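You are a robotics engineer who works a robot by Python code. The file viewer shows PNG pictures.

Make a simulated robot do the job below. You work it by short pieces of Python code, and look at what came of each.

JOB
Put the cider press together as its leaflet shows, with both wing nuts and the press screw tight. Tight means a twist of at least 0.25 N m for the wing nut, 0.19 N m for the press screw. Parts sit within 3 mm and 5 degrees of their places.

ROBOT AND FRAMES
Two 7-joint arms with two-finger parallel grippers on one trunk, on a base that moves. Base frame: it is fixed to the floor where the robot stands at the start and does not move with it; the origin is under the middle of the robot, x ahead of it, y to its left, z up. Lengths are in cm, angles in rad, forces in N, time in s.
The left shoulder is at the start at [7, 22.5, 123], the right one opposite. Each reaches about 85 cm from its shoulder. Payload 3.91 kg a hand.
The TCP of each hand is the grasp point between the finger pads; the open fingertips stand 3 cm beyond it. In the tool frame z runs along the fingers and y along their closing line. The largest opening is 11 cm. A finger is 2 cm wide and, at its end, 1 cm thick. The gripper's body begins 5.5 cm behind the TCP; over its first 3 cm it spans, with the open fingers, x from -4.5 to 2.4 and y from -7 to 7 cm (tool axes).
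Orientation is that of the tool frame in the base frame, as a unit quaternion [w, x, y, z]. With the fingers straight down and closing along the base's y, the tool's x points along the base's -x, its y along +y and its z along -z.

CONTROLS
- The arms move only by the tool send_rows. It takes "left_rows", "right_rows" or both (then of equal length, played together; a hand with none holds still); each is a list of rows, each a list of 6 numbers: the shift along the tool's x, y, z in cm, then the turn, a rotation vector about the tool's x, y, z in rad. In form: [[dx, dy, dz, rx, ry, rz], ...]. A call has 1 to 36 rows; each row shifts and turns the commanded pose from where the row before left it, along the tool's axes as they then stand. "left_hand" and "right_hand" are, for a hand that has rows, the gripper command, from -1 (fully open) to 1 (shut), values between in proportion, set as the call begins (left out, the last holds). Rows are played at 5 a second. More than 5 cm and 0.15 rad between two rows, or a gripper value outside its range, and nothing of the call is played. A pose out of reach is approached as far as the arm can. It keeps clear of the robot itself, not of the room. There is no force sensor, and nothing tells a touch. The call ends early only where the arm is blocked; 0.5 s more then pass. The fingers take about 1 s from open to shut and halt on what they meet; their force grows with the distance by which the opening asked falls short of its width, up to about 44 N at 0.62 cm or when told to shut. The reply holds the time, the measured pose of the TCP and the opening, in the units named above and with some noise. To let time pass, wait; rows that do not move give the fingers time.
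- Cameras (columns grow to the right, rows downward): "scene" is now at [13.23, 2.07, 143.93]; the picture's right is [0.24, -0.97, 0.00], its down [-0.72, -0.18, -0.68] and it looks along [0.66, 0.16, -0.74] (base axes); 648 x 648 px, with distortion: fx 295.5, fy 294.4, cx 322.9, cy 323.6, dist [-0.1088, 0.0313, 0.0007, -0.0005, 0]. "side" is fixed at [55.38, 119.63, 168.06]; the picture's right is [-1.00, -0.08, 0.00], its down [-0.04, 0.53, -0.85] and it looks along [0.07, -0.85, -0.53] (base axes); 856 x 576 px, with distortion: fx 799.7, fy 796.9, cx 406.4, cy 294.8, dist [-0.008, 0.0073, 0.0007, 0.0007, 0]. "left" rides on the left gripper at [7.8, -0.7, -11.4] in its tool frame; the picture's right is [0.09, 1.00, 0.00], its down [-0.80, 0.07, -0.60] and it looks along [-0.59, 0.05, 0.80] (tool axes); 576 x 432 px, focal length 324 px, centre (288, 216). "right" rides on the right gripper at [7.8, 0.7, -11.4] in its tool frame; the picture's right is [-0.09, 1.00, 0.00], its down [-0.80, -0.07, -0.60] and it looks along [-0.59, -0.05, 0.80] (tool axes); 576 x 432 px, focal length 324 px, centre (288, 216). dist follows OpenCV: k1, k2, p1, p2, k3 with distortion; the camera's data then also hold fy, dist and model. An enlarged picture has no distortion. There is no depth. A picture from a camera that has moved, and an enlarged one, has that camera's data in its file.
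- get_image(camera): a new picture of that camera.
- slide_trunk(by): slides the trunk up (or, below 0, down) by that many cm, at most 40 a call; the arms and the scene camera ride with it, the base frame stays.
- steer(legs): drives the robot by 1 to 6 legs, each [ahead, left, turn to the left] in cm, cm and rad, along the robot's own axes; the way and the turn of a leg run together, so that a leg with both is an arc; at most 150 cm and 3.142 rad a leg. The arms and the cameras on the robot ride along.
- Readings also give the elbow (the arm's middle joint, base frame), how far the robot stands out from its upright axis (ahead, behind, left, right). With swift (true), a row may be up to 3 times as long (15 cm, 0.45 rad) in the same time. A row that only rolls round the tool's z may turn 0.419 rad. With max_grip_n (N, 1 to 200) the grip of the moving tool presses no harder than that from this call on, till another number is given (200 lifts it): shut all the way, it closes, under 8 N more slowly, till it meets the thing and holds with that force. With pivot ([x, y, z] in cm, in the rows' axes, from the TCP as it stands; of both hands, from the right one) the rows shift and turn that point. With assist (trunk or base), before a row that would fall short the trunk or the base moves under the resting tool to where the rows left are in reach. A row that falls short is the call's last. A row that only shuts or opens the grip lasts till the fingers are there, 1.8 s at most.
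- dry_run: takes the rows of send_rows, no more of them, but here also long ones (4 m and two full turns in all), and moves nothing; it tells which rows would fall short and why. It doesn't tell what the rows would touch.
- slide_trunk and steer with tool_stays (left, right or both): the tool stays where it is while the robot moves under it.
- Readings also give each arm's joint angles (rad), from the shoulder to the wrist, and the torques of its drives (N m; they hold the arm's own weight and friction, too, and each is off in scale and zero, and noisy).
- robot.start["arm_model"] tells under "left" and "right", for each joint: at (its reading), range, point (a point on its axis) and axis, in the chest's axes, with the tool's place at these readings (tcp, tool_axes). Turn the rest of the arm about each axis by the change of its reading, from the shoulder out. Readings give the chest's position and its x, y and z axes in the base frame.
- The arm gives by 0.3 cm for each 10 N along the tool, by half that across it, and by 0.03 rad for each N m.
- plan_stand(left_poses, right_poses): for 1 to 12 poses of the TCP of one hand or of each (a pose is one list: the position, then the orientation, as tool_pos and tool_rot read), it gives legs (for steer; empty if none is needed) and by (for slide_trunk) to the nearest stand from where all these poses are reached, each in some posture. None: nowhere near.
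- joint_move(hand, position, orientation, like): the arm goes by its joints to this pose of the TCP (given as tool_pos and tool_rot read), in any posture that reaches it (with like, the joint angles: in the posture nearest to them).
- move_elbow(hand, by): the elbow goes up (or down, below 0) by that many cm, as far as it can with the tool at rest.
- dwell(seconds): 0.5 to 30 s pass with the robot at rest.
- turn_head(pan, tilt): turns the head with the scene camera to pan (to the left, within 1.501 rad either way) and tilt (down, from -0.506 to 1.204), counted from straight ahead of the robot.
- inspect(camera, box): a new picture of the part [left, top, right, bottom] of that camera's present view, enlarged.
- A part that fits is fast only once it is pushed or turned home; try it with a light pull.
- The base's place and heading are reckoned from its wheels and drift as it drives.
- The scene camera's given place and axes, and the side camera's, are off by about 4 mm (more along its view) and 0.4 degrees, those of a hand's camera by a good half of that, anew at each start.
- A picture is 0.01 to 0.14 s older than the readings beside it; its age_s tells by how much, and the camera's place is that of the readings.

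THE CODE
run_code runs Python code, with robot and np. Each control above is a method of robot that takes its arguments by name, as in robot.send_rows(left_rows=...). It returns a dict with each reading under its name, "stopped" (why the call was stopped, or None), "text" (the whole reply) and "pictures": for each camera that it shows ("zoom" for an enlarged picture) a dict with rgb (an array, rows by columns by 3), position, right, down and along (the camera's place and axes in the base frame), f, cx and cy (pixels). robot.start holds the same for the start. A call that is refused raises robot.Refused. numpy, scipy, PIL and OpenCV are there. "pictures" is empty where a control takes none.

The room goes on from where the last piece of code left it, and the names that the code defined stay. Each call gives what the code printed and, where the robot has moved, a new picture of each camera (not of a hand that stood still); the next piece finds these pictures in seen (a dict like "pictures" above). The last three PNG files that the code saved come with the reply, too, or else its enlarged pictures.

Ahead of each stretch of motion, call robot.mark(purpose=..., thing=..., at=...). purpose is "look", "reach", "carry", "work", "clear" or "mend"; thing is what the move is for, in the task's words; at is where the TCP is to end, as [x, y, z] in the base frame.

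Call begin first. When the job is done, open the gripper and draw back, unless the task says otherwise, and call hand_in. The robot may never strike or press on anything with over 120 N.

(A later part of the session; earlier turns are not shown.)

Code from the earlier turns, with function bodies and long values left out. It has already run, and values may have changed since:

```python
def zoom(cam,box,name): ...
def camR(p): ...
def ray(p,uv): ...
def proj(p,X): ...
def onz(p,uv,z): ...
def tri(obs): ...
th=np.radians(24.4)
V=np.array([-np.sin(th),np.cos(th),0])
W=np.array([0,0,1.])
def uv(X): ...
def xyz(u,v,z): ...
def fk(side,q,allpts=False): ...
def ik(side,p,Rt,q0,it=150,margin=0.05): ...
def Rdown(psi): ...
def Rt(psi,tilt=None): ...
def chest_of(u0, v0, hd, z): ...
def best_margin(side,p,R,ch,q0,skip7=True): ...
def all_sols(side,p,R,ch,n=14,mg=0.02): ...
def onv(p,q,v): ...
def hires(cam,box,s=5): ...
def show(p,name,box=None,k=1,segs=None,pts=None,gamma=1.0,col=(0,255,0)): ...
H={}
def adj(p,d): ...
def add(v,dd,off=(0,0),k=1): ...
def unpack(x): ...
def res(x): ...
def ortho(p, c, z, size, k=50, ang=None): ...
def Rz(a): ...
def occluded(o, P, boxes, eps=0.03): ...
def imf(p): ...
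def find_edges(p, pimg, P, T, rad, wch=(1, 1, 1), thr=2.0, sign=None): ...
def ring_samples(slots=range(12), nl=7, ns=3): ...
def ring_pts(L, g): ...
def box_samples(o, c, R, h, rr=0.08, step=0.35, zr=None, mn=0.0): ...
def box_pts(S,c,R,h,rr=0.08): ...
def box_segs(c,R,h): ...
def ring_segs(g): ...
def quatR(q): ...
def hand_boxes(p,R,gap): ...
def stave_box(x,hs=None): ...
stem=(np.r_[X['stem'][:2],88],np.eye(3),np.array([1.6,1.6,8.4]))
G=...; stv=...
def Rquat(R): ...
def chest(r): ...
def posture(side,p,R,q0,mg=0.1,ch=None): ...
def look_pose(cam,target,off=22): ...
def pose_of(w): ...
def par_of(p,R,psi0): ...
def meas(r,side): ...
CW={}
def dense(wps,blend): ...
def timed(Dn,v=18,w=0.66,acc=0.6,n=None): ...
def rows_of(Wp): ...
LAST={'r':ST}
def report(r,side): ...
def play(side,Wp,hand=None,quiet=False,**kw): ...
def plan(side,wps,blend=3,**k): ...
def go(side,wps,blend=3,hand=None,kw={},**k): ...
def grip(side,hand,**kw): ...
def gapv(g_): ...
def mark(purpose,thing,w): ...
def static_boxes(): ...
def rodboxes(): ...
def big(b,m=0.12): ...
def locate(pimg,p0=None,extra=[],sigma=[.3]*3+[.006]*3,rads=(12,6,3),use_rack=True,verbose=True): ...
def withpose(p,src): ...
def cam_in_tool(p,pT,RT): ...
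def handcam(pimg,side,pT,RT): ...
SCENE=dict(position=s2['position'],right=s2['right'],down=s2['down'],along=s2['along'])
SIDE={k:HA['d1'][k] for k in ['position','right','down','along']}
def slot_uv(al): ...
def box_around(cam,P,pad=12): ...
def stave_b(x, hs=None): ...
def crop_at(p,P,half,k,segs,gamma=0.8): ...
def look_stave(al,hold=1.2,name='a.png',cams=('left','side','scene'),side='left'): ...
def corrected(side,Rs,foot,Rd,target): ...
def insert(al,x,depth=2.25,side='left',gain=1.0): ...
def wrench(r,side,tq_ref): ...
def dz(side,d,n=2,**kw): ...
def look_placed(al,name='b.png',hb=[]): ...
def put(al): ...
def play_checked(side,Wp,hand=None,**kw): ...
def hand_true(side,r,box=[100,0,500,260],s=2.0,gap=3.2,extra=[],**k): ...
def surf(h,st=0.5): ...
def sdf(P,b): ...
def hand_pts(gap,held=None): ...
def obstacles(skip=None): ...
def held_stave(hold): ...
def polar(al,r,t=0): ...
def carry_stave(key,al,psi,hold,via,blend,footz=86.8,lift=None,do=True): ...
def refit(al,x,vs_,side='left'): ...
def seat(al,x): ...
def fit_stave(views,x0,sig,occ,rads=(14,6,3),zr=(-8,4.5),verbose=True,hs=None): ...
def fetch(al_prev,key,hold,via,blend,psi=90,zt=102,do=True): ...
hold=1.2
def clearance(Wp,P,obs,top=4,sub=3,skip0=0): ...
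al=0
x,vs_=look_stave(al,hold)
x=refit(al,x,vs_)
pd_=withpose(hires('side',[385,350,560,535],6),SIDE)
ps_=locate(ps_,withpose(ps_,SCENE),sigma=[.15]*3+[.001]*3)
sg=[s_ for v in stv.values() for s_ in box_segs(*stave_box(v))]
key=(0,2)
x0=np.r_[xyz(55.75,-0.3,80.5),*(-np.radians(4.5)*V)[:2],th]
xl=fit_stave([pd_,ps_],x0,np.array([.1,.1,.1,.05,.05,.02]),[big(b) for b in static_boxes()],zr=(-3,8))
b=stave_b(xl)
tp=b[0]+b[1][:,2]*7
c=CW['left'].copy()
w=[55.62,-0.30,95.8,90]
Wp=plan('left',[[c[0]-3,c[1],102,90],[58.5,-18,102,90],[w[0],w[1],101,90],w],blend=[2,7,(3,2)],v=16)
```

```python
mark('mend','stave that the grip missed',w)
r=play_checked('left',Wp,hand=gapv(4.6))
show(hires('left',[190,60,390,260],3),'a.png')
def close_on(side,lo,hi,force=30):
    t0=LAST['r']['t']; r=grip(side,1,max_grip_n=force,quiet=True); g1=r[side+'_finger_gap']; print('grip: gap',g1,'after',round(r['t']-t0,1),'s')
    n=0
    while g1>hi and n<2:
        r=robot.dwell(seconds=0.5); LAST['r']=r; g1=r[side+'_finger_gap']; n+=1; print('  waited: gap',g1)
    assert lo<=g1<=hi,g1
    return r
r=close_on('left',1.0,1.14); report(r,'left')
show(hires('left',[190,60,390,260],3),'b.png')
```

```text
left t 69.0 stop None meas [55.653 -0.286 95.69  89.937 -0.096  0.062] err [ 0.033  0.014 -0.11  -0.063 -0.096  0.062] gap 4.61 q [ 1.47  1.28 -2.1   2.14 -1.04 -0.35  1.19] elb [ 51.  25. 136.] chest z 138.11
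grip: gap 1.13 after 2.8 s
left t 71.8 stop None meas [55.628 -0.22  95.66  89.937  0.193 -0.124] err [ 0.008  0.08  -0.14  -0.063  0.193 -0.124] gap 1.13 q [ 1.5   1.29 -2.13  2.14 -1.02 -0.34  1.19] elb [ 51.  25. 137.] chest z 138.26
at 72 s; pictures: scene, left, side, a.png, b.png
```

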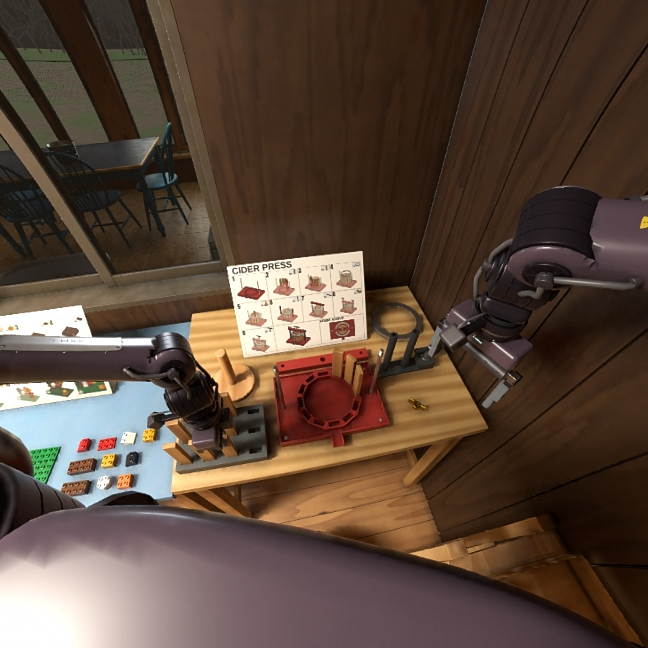

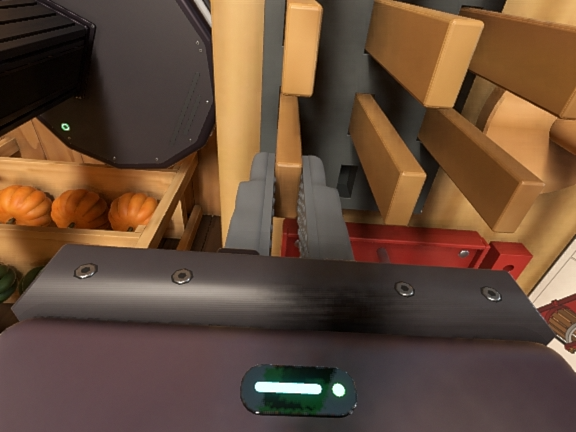

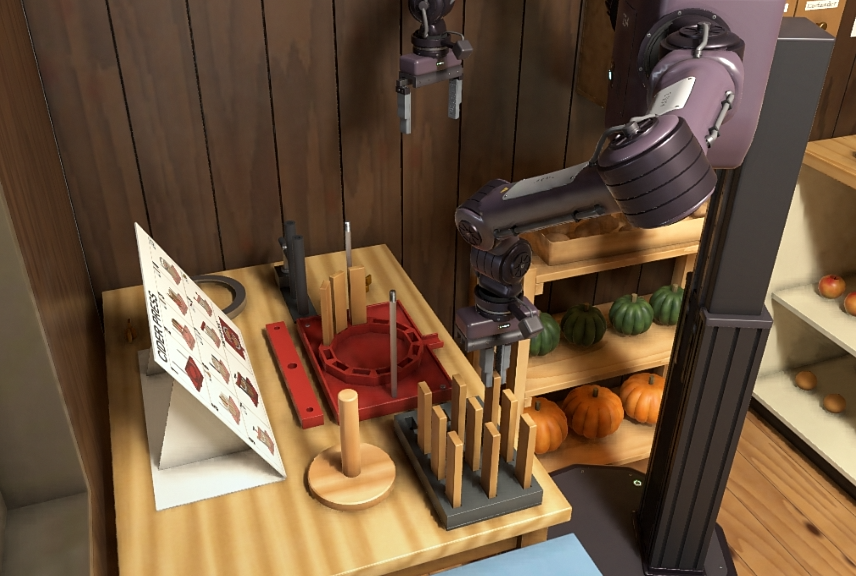

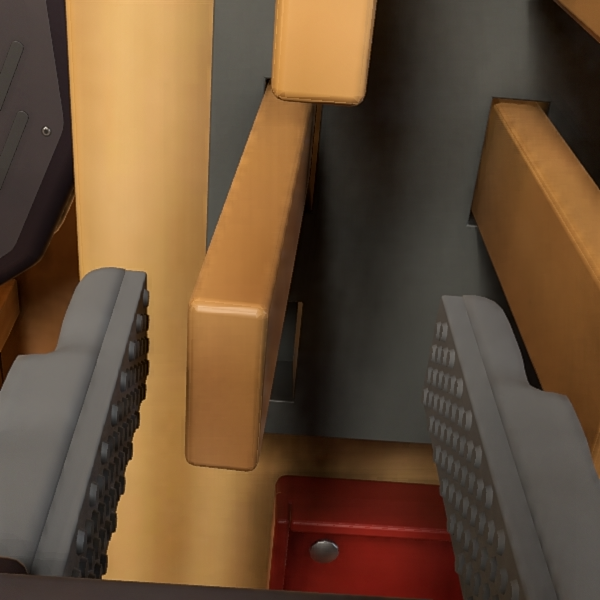

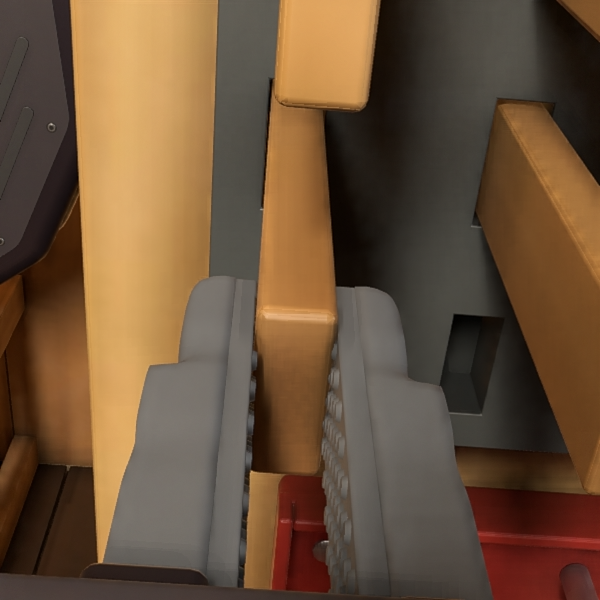

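```python
def carry_stave(key,al,psi,hold,via,blend,footz=87.0,lift=None,do=True,close=True):
    sl=slot_uv(al); c=CW['left']; zt=footz+14+hold
    hov=[sl[0],sl[1],sl[2]+14+hold+0.85,psi]
    wps=[[c[0],c[1],lift or zt+0.8,c[3]]]+[[v[0],v[1],v[3] if len(v)>3 else zt,v[2]] for v in via]+[hov]
    Wp=plan('left',wps,blend=blend,v=15,acc=0.7)
    m=clearance(Wp,hand_pts(1.15,held_stave(hold)),obstacles(key))
    if not do: return Wp
    assert m>0.6
    d=robot.dry_run(left_rows=rows_of(Wp)); assert 'every row' in d['text'],d['text']
    if close: close_on('left',0.95,1.125,200)
    del stv[key]
    mark('carry','stave to its slot',hov)
    r=play('left',Wp); assert r['left_finger_gap']>0.9
    return r
al=0; hold=1.15
r=carry_stave(key,al,90,hold,[[58.5,-17,90],polar(al,3,1.2)+[90],polar(al,8.014)+[90]],[(2.5,3),7,4,(2,1.2)],close=False)
x,vs_=look_stave(al,hold); x=refit(al,x,vs_)
```

```text
clear 19 rows [(('ring', 330), (1.0, 17.7)), (('rack', (1, 2)), (2.83, 0.0)), (('rack', (0, 1)), (2.87, 0.0)), ('rodL', (3.6, 10.7))]
left t 76.5 stop None meas [ 74.631 -27.365  99.85   89.84   -0.062  -0.096] err [-0.068  0.083 -0.061 -0.16  -0.062 -0.096] gap 1.12 q [ 1.54  0.25 -1.98  1.   -1.19  0.19  1.22] elb [ 60.  -4. 137.] chest z 138.15
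locate n 30 med 0.1 d [ 0.033 -0.054 -0.031] [-0.039 -0.048  0.02 ]
locate n 165 med 0.08 d [ 0.069 -0.069  0.003] [-0.018 -0.013 -0.034]
fit n [('left', 46), ('side', 57), ('scene', 51)] med 0.16 sd [0.007 0.012 0.018] [0.107 0.066 0.165]
foot: radial -0.006 tang -0.050 above 0.844 | lean r -0.16 t -0.28 yaw -0.05 deg | foot in tool [-0.108  0.046 15.095]
fit n [('left', 43), ('side', 54), ('scene', 49)] med 0.13 sd [0.007 0.011 0.019] [0.102 0.064 0.044]
REFIT foot: radial -0.007 tang -0.054 above 0.841 | lean r -0.14 t -0.25 yaw -0.08
at 77 s; pictures: scene, left, side, a.png
```

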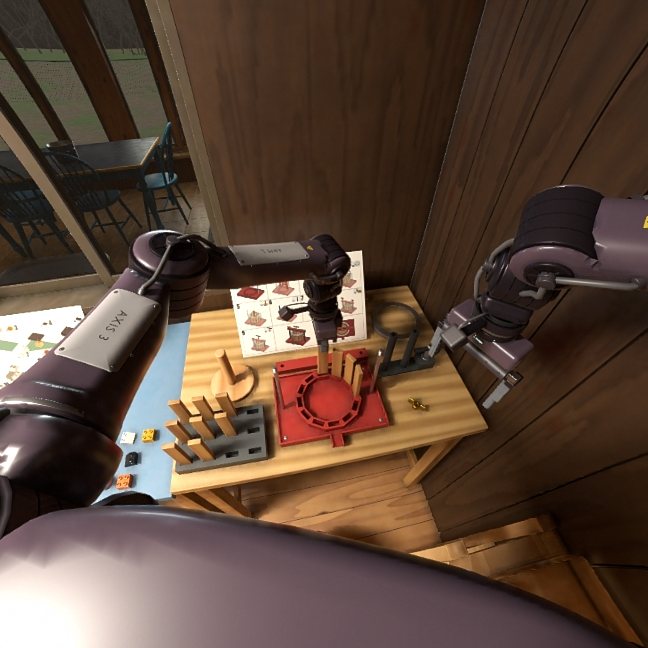

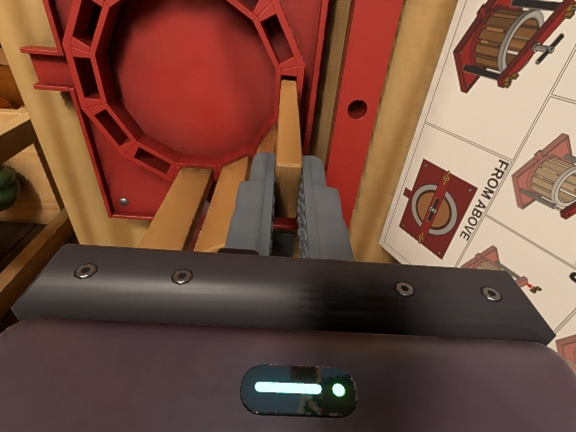

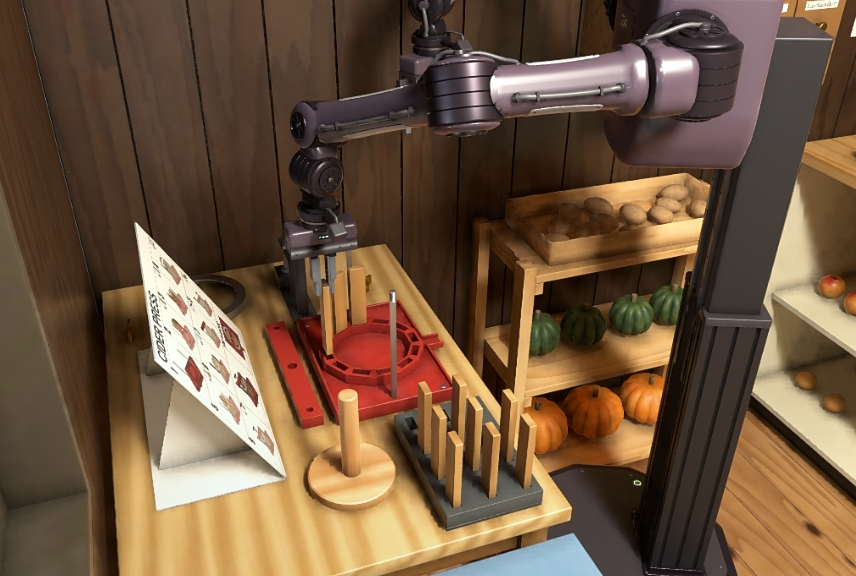

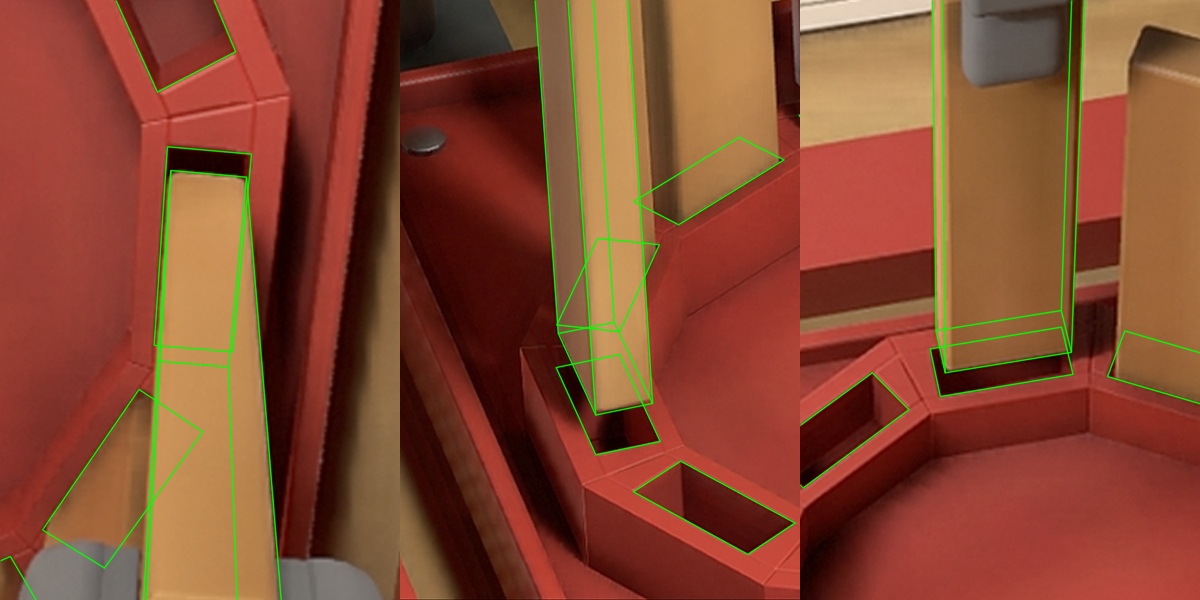

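```python
def seat(al,x):
    mark('work','seat the stave in its slot',np.r_[CW['left'][:2],CW['left'][2]-3.0])
    r0=LAST['r']; z0=meas(r0,'left')[0][2]; h=x[2]-G[2]
    r=insert(al,x,depth=2.15); dn=z0-meas(r,'left')[0][2]; F=wrench(r,'left',np.array(r0['left_joint torques']))
    print('depth',round(dn-h,2),'wrench',F)
    return abs(dn-h-2.0)<0.3 and abs(F[2])<13 and not r['stopped']
assert seat(al,x)
key=(1,2); hold=1.2
r=fetch(al,key,hold,[[58.8,-16,90]],[(2.2,3),7,(3,2)])
al=30
r=carry_stave(key,al,120,hold,[[59,-16,100],polar(al,1.5,-.3)+[118],polar(al,4.5,1)+[120],polar(al,8.014)+[120]],[(2.5,3),6,3,2,(2,1.2)])
x,vs_=look_stave(al,hold); x=refit(al,x,vs_)
```

```text
left t 78.1 stop None meas [ 74.667 -27.359  97.02   89.84   -0.221  -0.13 ] err [-0.077 -0.031  0.1   -0.235 -0.365  0.118] gap 1.12 q [ 1.48  0.22 -2.    0.92 -1.15  0.19  1.19] elb [ 59.  -5. 135.] chest z 138.21
depth 1.99 wrench [ 4.05  -3.527 -9.73   0.77   0.818  0.007]
clear 15 rows [(('ring', 0), (0.98, 0.0)), (('rack', (1, 2)), (1.02, 13.7)), ('rodL', (1.45, 7.3)), (('ring', 330), (1.66, 0.0))]
left t 83.3 stop None meas [61.011 -0.432 95.77  89.84  -0.062 -0.096] err [-0.169 -0.134 -0.049 -0.16  -0.062 -0.096] gap 3.18 q [ 1.53  1.23 -2.1   1.98 -1.04 -0.23  1.12] elb [ 53.  23. 137.] chest z 138.1
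clear 18 rows [(('ring', 0), (1.0, 17.0)), (('rack', (2, 2)), (2.78, 0.0)), (('rack', (1, 1)), (2.86, 1.7)), ('rodL', (3.33, 10.0))]
grip: gap 1.06 after 0.8 s
left t 88.3 stop None meas [ 73.605 -23.649  99.81  119.853   0.      0.   ] err [-0.021 -0.208 -0.151 -0.147  0.     0.   ] gap 1.06 q [ 1.53  0.41 -1.92  1.18 -1.21  0.1   1.74] elb [ 61.   1. 136.] chest z 137.98
locate n 22 med 0.09 d [ 0.044  0.018 -0.007] [ 0.026 -0.059 -0.012]
locate n 139 med 0.08 d [ 0.074 -0.031 -0.065] [-0.013 -0.012 -0.019]
fit n [('left', 47), ('side', 54), ('scene', 51)] med 0.1 sd [0.008 0.009 0.012] [0.084 0.078 0.198]
foot: radial -0.060 tang -0.149 above 0.688 | lean r -0.09 t -0.05 yaw -0.47 deg | foot in tool [ 0.021  0.062 15.211]
fit n [('left', 43), ('side', 57), ('scene', 49)] med 0.14 sd [0.008 0.009 0.012] [0.078 0.077 0.045]
REFIT foot: radial -0.060 tang -0.151 above 0.688 | lean r -0.07 t -0.02 yaw -0.09
at 88 s; pictures: scene, left, side, a.png
```

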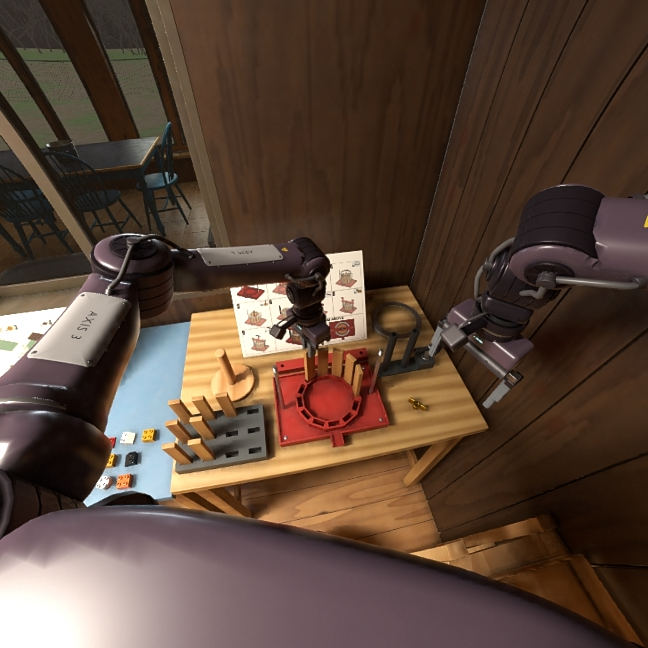

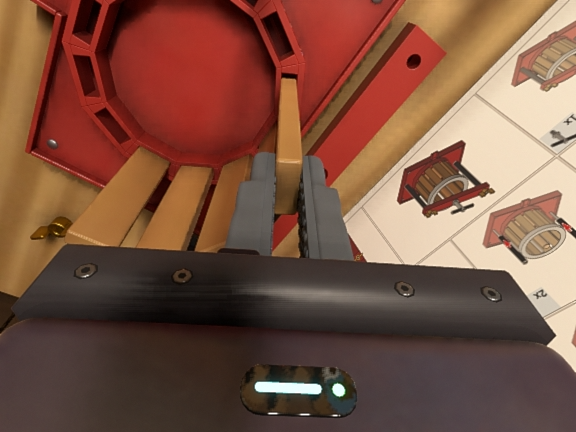

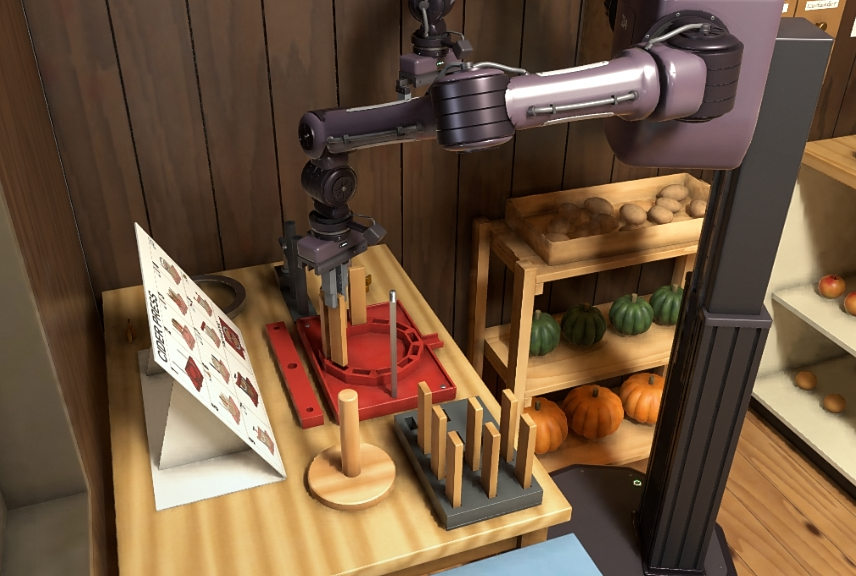

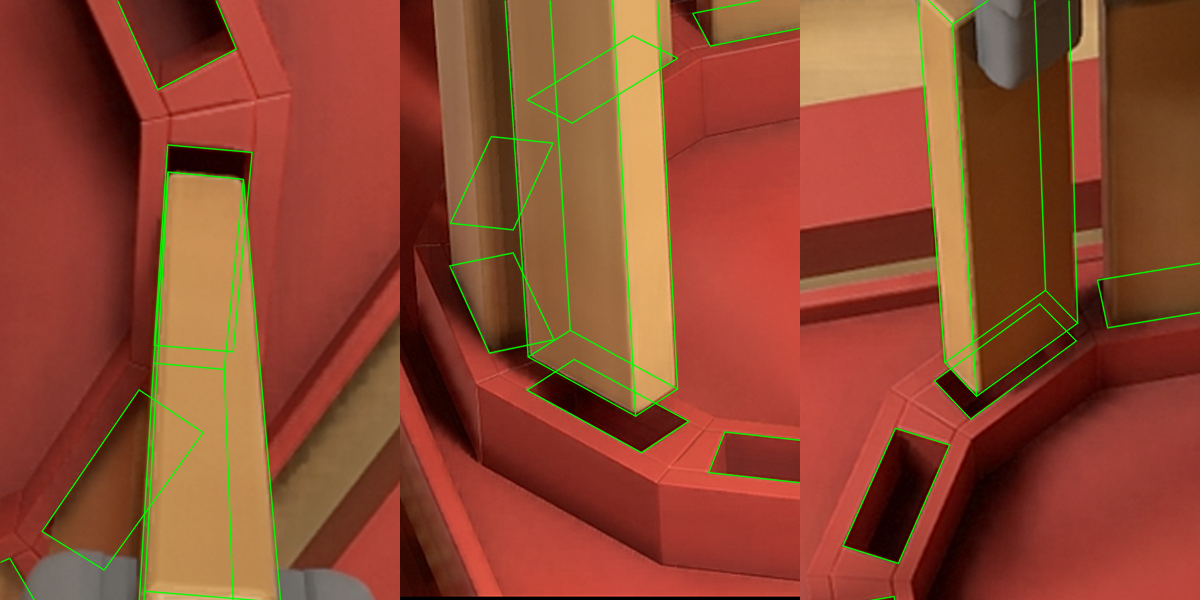

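```python
assert seat(al,x)
key=(2,2); hold=1.2
r=fetch(al,key,hold,[[74,-13,105]],[(2.2,3),6,(3,2)])
al=60
r=carry_stave(key,al,150,hold,[[71,-8,115],polar(al,13.5,-.2)+[150],polar(al,8.014)+[150]],[(2.5,2.5),4,2.5,(2,1.2)])
x,vs_=look_stave(al,hold); x=refit(al,x,vs_)
```

```text
left t 90.0 stop None meas [ 73.507 -23.429  97.25  120.215   0.      0.   ] err [-0.107 -0.163  0.127  0.125 -0.066  0.022] gap 1.06 q [ 1.48  0.39 -1.93  1.14 -1.17  0.08  1.73] elb [ 61.   0. 135.] chest z 138.19
depth 1.87 wrench [ 0.868 -0.819 -5.551  0.25   0.133 -0.049]
clear 13 rows [(('ring', 30), (0.95, 1.7)), (('rack', (2, 2)), (1.01, 11.7)), (('ring', 0), (1.74, 1.7)), ('rodL', (2.67, 6.3))]
left t 95.2 stop None meas [66.639 -0.273 95.74  90.095  0.131 -0.22 ] err [-0.046  0.031 -0.078  0.095  0.131 -0.22 ] gap 3.15 q [ 1.61  1.13 -2.16  1.8  -1.02 -0.1   1.06] elb [ 54.  21. 138.] chest z 137.88
clear 16 rows [(('ring', 30), (1.0, 15.0)), (('rack', (2, 1)), (2.87, 3.0)), ('rodL', (3.03, 10.0)), (('rack', (1, 1)), (4.24, 0.0))]
grip: gap 1.06 after 1.0 s
left t 100.0 stop None meas [ 70.596 -20.527  99.91  149.984  -0.12   -0.109] err [-0.096 -0.02  -0.051 -0.016 -0.12  -0.109] gap 1.06 q [ 1.54  0.55 -1.91  1.42 -1.22  0.02  2.35] elb [ 60.   5. 136.] chest z 137.66
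locate n 23 med 0.11 d [ 0.026 -0.01  -0.025] [-0.012 -0.031 -0.022]
locate n 116 med 0.07 d [ 0.028 -0.051 -0.42 ] [-0.017 -0.005 -0.018]
fit n [('left', 48), ('side', 53), ('scene', 49)] med 0.21 sd [0.008 0.007 0.012] [0.076 0.073 0.23 ]
foot: radial -0.093 tang -0.034 above 0.727 | lean r 0.02 t -0.14 yaw -0.90 deg | foot in tool [-0.078 -0.06  15.271]
fit n [('left', 45), ('side', 55), ('scene', 45)] med 0.33 sd [0.008 0.008 0.012] [0.076 0.073 0.045]
REFIT foot: radial -0.089 tang -0.034 above 0.733 | lean r 0.09 t -0.11 yaw -0.03
at 100 s; pictures: scene, left, side, a.png
```

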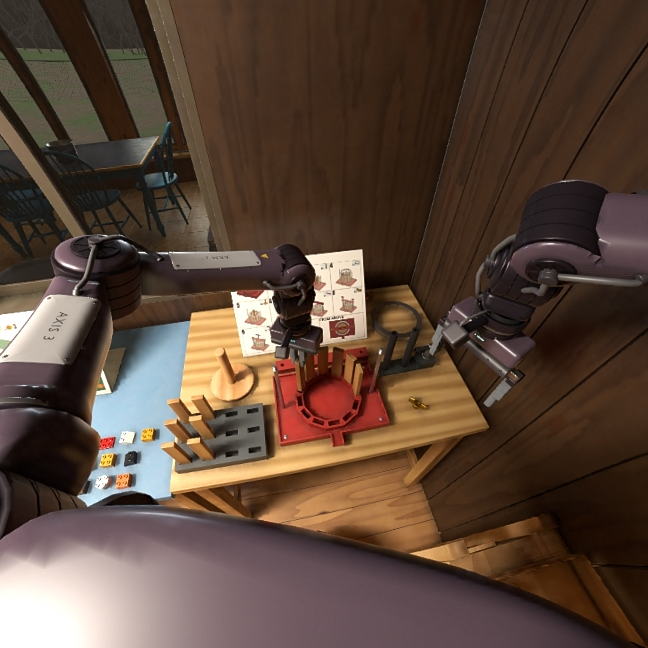

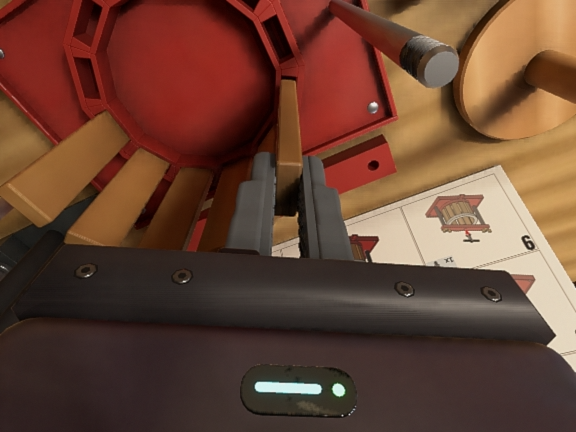

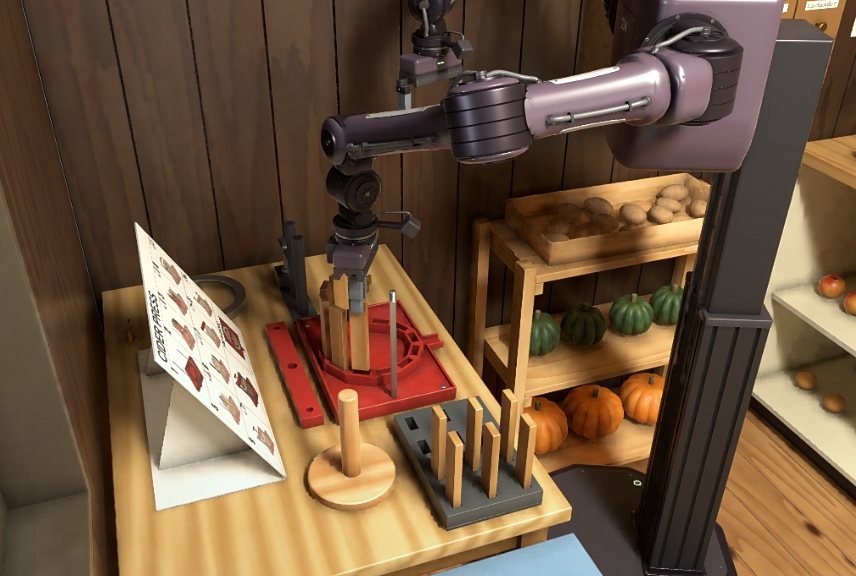

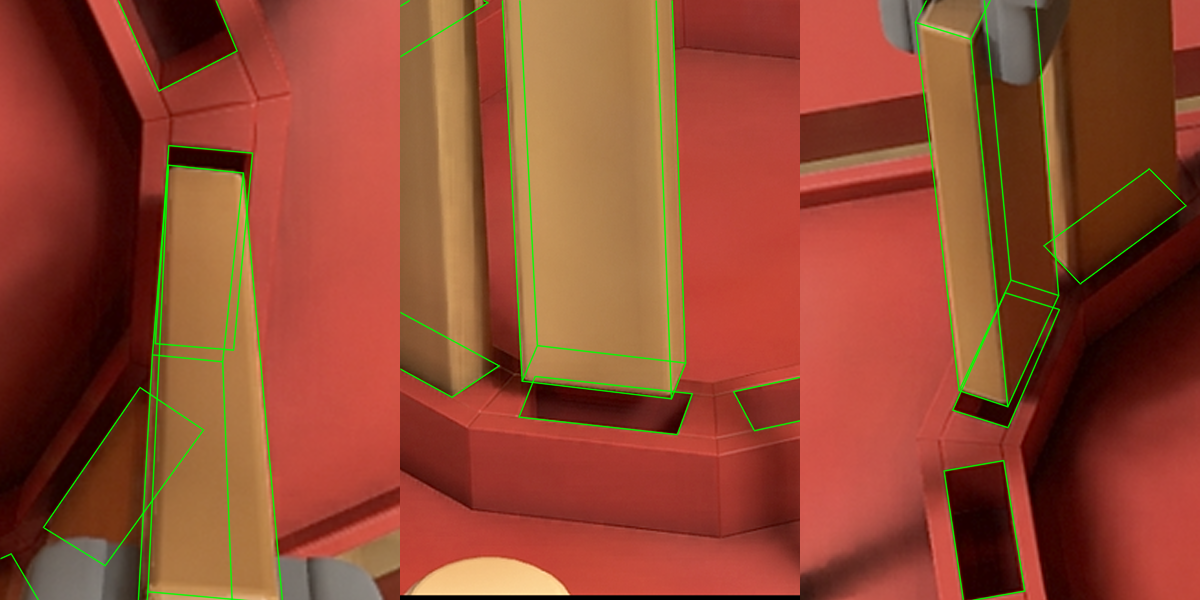

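```python
assert seat(al,x)
key=(2,1); hold=1.95
r=fetch(al,key,hold,[[75,-15,135],[70,-2,100]],[(2.2,2),4,4,(3,2)])
p2,R2,p=hand_true('left',r,[150,0,430,216]); hold=p2[2]-stv[key][2]; print('hold',hold,par_of(p2,R2,90))
assert 1.8<hold<2.1
al=90
r=carry_stave(key,al,0,hold,[[59.5,-9,35],[60,-19.6,0],polar(al,8.014)+[0]],[(2.5,3),5,3,(2,1.2)])
x,vs_=look_stave(al,hold); x=refit(al,x,vs_)
```

```text
left t 101.6 stop None meas [ 70.65  -20.65   97.14  149.984  -0.24   -0.218] err [-0.02  -0.231  0.062 -0.043 -0.147 -0.105] gap 1.06 q [ 1.49  0.53 -1.92  1.37 -1.18  0.    2.33] elb [ 61.   4. 135.] chest z 137.67
depth 2.04 wrench [-4.341  3.31  -3.445 -0.997 -0.942 -0.014]
clear 14 rows [(('ring', 60), (0.95, 0.0)), (('rack', (2, 1)), (1.02, 13.0)), (('ring', 30), (1.65, 0.0)), (('rack', (1, 1)), (2.24, 14.0))]
left t 107.0 stop None meas [66.699  5.354 96.34  89.84  -0.034  0.158] err [ 0.012 -0.16  -0.228 -0.16  -0.034  0.158] gap 3.19 q [ 1.66  1.3  -2.19  1.81 -1.04 -0.1   0.9 ] elb [ 51.  25. 138.] chest z 137.86
locate n 136 med 0.24 d [0.049 0.104 0.014] [ 0.093 -0.003 -0.217]
hold 1.8549750137657526 [66.765  5.443 96.343 89.623 -0.075  0.242]
clear 20 rows [(('ring', 60), (1.0, 19.0)), ('rodL', (2.03, 20.0)), (('rack', (2, 0)), (2.87, 3.0)), (('rack', (1, 1)), (2.96, 5.7))]
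grip: gap 1.07 after 1.0 s
left t 113.1 stop None meas [ 66.497 -19.491 100.61    0.086  -0.136   0.088] err [-0.188 -0.058 -0.006  0.086 -0.136  0.088] gap 1.07 q [ 1.68  0.58 -2.09  1.64 -1.1   0.06 -0.09] elb [ 60.   6. 140.] chest z 137.94
locate n 39 med 0.17 d [ 0.064 -0.021 -0.027] [-0.006 -0.077  0.119]
locate n 96 med 0.09 d [ 0.045 -0.04  -0.178] [-0.012 -0.005 -0.014]
fit n [('left', 24), ('side', 33), ('scene', 49)] med 0.26 sd [0.009 0.01  0.016] [0.108 0.084 0.275]
foot: radial -0.060 tang -0.003 above 0.862 | lean r -0.11 t 0.04 yaw -0.58 deg | foot in tool [ 0.166 -0.035 15.837]
fit n [('left', 30), ('side', 30), ('scene', 46)] med 0.22 sd [0.01  0.009 0.016] [0.102 0.086 0.045]
REFIT foot: radial -0.063 tang -0.003 above 0.861 | lean r -0.16 t 0.06 yaw 0.03
at 113 s; pictures: scene, left, side, a.png
```

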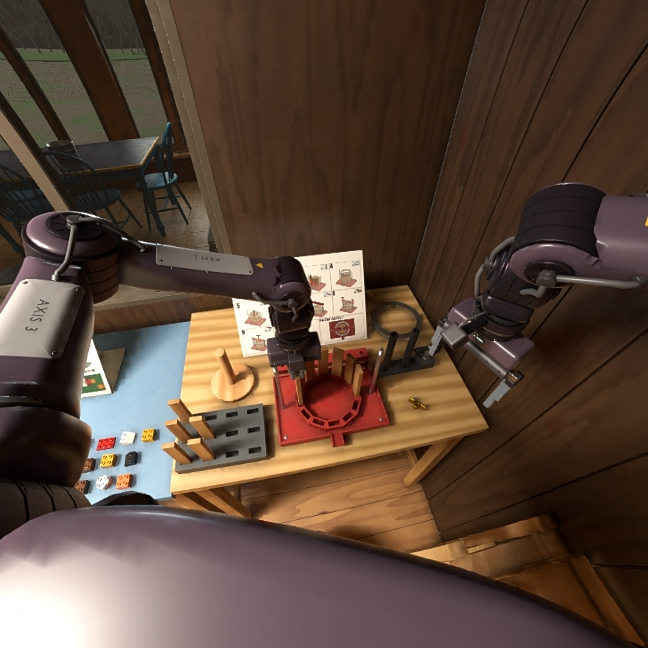

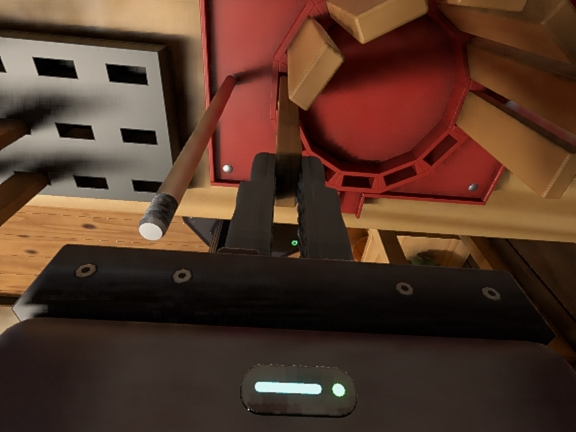

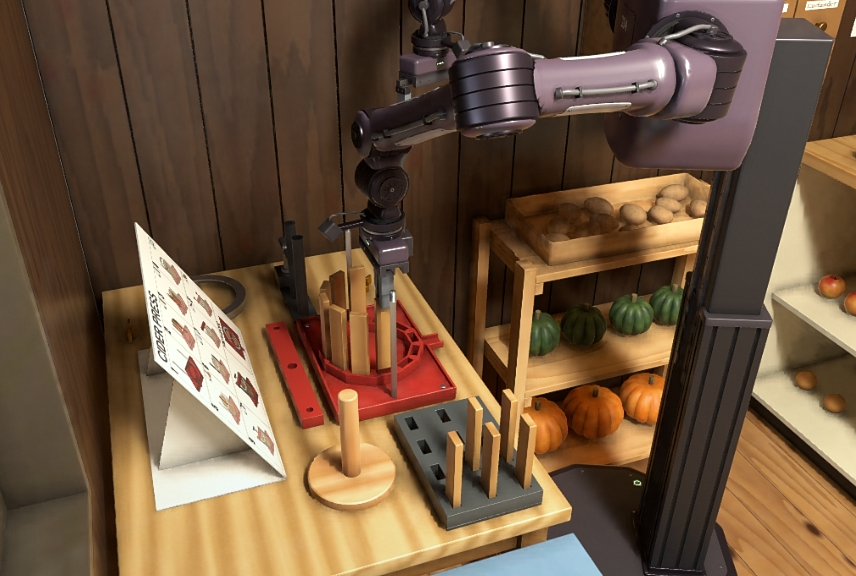

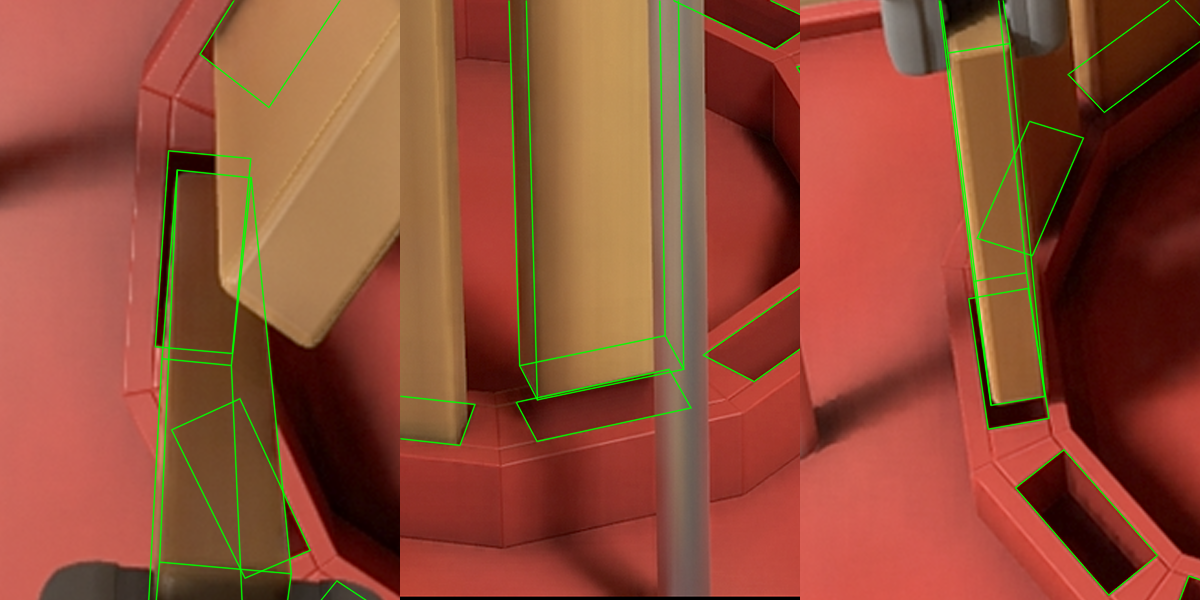

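```python
H['l5']=withpose(hires('left',[110,40,260,260],4),vs_[0])
assert seat(al,x)
key=(0,1); hold=1.2
r=fetch(al,key,hold,[[60,-19.4,3],[57,-5,55]],[(2.2,2),3,5,(3,2)])
al=240
r=carry_stave(key,al,150,hold,[[57,-17,125],polar(al,3,-1.0)+[150],polar(al,8.014)+[150]],[(2.5,3),7,3,(2,1.2)])
x,vs_=look_stave(al,hold); x=refit(al,x,vs_)
```

```text
left t 114.7 stop None meas [ 66.652 -19.441  97.78    0.086  -0.049   0.224] err [-0.047 -0.115  0.176  0.12   0.11   0.283] gap 1.07 q [ 1.62  0.56 -2.1   1.59 -1.06  0.03 -0.11] elb [ 61.   5. 138.] chest z 137.88
depth 1.97 wrench [ 2.802 -3.709 -9.321  0.632  0.471 -0.052]
clear 19 rows [('rodL', (0.2, 0.0)), (('ring', 90), (0.92, 0.0)), (('rack', (0, 1)), (1.02, 17.3)), (('ring', 60), (1.58, 1.3))]
left t 120.4 stop None meas [55.669  5.439 95.68  89.682  0.096 -0.062] err [-0.005 -0.08  -0.139 -0.318  0.096 -0.062] gap 3.17 q [ 1.52  1.5  -2.16  2.14 -1.01 -0.34  0.97] elb [ 46.  28. 137.] chest z 138.27
clear 20 rows [(('ring', 270), (1.0, 18.3)), (('rack', (1, 1)), (2.78, 0.0)), (('rack', (0, 0)), (2.86, 0.0)), ('rodR', (3.74, 20.0))]
grip: gap 1.08 after 0.7 s
left t 126.2 stop None meas [ 62.61  -34.452  99.78  149.869  -0.229   0.011] err [-0.067 -0.064 -0.181 -0.131 -0.229  0.011] gap 1.08 q [ 1.52  0.14 -1.89  1.25 -1.25  0.04  2.6 ] elb [ 59.  -7. 136.] chest z 137.83
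locate n 27 med 0.12 d [0.023 0.026 0.015] [ 0.035 -0.035  0.023]
locate n 73 med 0.11 d [ 0.031 -0.091 -0.198] [-0.024 -0.001 -0.021]
fit n [('left', 47), ('side', 26), ('scene', 47)] med 0.26 sd [0.022 0.008 0.086] [0.083 0.162 0.21 ]
foot: radial 0.052 tang -0.126 above 0.747 | lean r -0.03 t 0.32 yaw -0.95 deg | foot in tool [ 0.097 -0.024 15.122]
fit n [('left', 44), ('side', 28), ('scene', 43)] med 0.35 sd [0.016 0.008 0.097] [0.078 0.121 0.045]
REFIT foot: radial 0.068 tang -0.096 above 0.550 | lean r -0.24 t 0.08 yaw -0.08
at 126 s; pictures: scene, left, side, a.png
```

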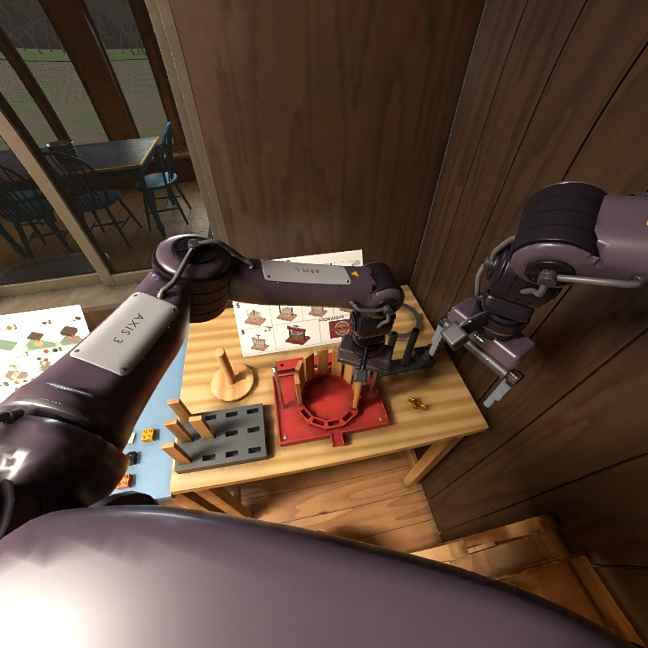

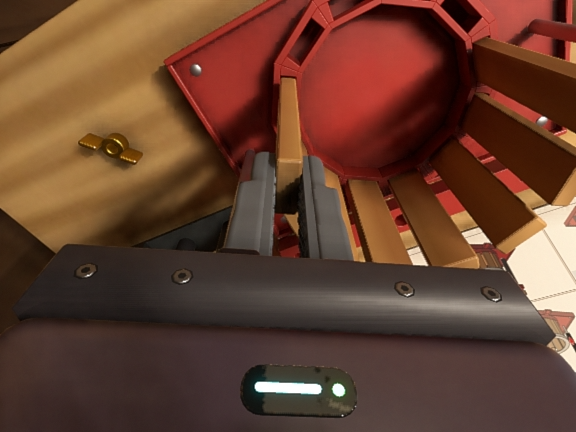

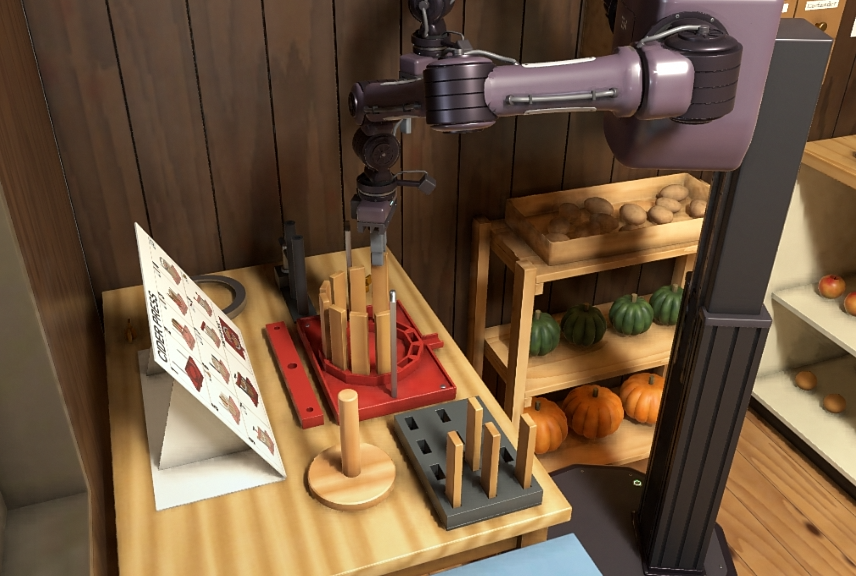

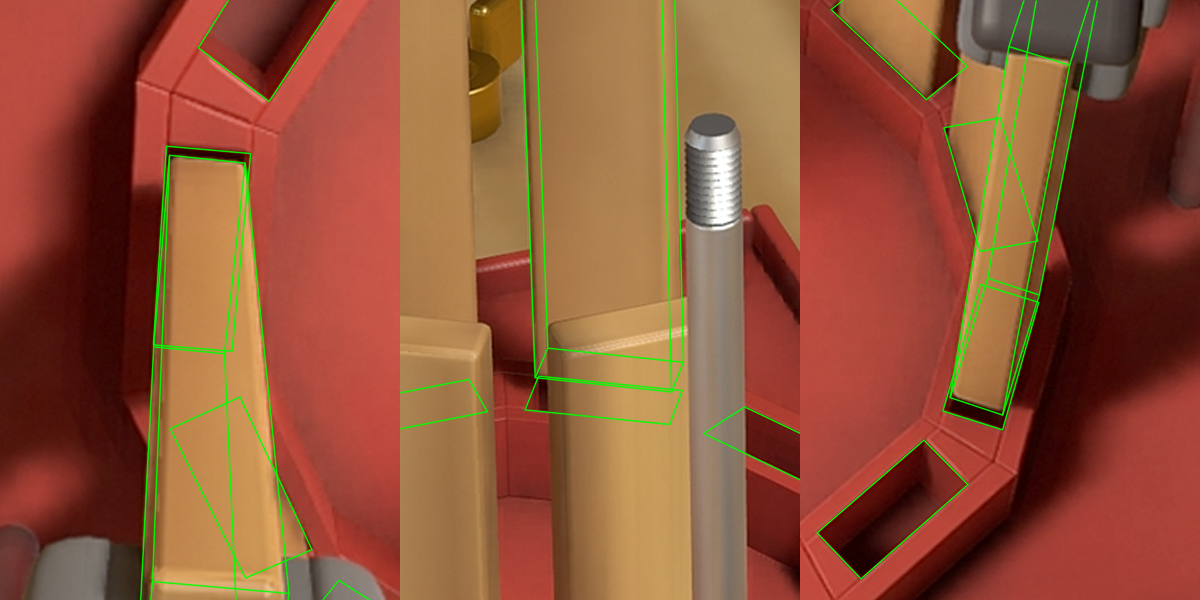

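```python
def refit(al,x,vs_,side='left'):
    pT,RT=meas(LAST['r'],side); a=G[3]+np.radians(al); yw=np.arctan2(RT[1,1],RT[0,1]); yw=a+((yw-a+np.pi/2)%np.pi-np.pi/2)
    x0=np.r_[x[:2],pT[2]-14-hold+0.03,0,0,(a+yw)/2]
    x=fit_stave(vs_,x0,np.array([.3,.3,.06,.005,.005,.002]),hand_boxes(pT,RT,1.15)+rodboxes()+[stem]+[big(b) for b in static_boxes()],rads=(5,3),zr=(-8,8))
    S0=xyz(*slot_uv(al)); er=np.array([np.cos(a),np.sin(a),0]); et=np.cross(W,er); d=x[:3]-S0; Rs=stave_b(x)[1]
    print('REFIT foot: radial %.3f tang %.3f above %.3f | lean r %.2f t %.2f yaw %.2f'%(d@er,d@et,d[2],np.degrees(Rs[:,2]@er),np.degrees(Rs[:,2]@et),np.degrees(x[5]-a)))
    return x
H['l6']=withpose(hires('left',[60,100,170,190],5),vs_[0])
x=refit(al,x,vs_)
assert seat(al,x)
key=(1,1); hold=1.2
r=fetch(al,key,hold,[[57.5,-16,115]],[(2.2,3),7,(3,2)])
al=210
r=carry_stave(key,al,120,hold,[[55,-16,105],polar(al,12.5,-1.0)+[120],polar(al,8.014)+[120]],[(2.5,3),7,3,(2,1.2)])
x,vs_=look_stave(al,hold); x=refit(al,x,vs_)
```

```text
fit n [('left', 50), ('side', 31), ('scene', 41)] med 0.39 sd [0.015 0.008 0.029] [0.059 0.098 0.106]
REFIT foot: radial 0.058 tang -0.104 above 0.705 | lean r -0.07 t 0.15 yaw -0.21
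left t 127.7 stop None meas [ 62.858 -34.268  97.08  150.442  -0.349  -0.099] err [ 0.106  0.118 -0.027  0.234 -0.278  0.049] gap 1.08 q [ 1.47  0.12 -1.91  1.2  -1.21  0.02  2.58] elb [ 58.  -8. 134.] chest z 137.84
depth 2.0 wrench [-0.468 -0.575 -6.595 -0.195 -0.17  -0.03 ]
clear 17 rows [(('ring', 240), (0.98, 1.7)), (('rack', (1, 1)), (1.02, 15.3)), ('rodR', (1.48, 0.0)), (('ring', 270), (1.6, 1.3))]
left t 133.0 stop None meas [61.057  5.432 95.68  90.35   0.193 -0.124] err [-0.119 -0.081 -0.139  0.35   0.193 -0.124] gap 3.17 q [ 1.6   1.4  -2.18  1.98 -1.02 -0.22  0.95] elb [ 49.  27. 137.] chest z 138.21
clear 21 rows [(('ring', 240), (1.0, 20.0)), (('rack', (1, 0)), (2.86, 3.0)), (('rack', (0, 0)), (4.24, 0.0)), (('rack', (2, 0)), (4.24, 0.0))]
grip: gap 1.06 after 1.0 s
left t 139.4 stop None meas [ 59.805 -31.389  99.94  119.853   0.      0.   ] err [ 0.061  0.065 -0.021 -0.147  0.     0.   ] gap 1.06 q [ 1.57  0.23 -1.96  1.48 -1.18  0.03  2.21] elb [ 60.  -5. 138.] chest z 138.2
locate n 28 med 0.11 d [-0.008 -0.111 -0.026] [-0.09   0.018  0.018]
locate n 65 med 0.07 d [ 0.062 -0.069  0.019] [-0.018 -0.028 -0.019]
fit n [('left', 47), ('side', 32), ('scene', 46)] med 0.19 sd [0.011 0.009 0.015] [0.09  0.094 0.232]
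foot: radial 0.031 tang 0.030 above 0.904 | lean r 0.11 t 0.12 yaw -0.93 deg | foot in tool [-0.057 -0.116 15.125]
fit n [('left', 41), ('side', 39), ('scene', 52)] med 0.26 sd [0.01  0.009 0.014] [0.066 0.075 0.108]
REFIT foot: radial 0.022 tang 0.034 above 0.898 | lean r 0.11 t 0.07 yaw -0.16
at 139 s; pictures: scene, left, side, a.png
```

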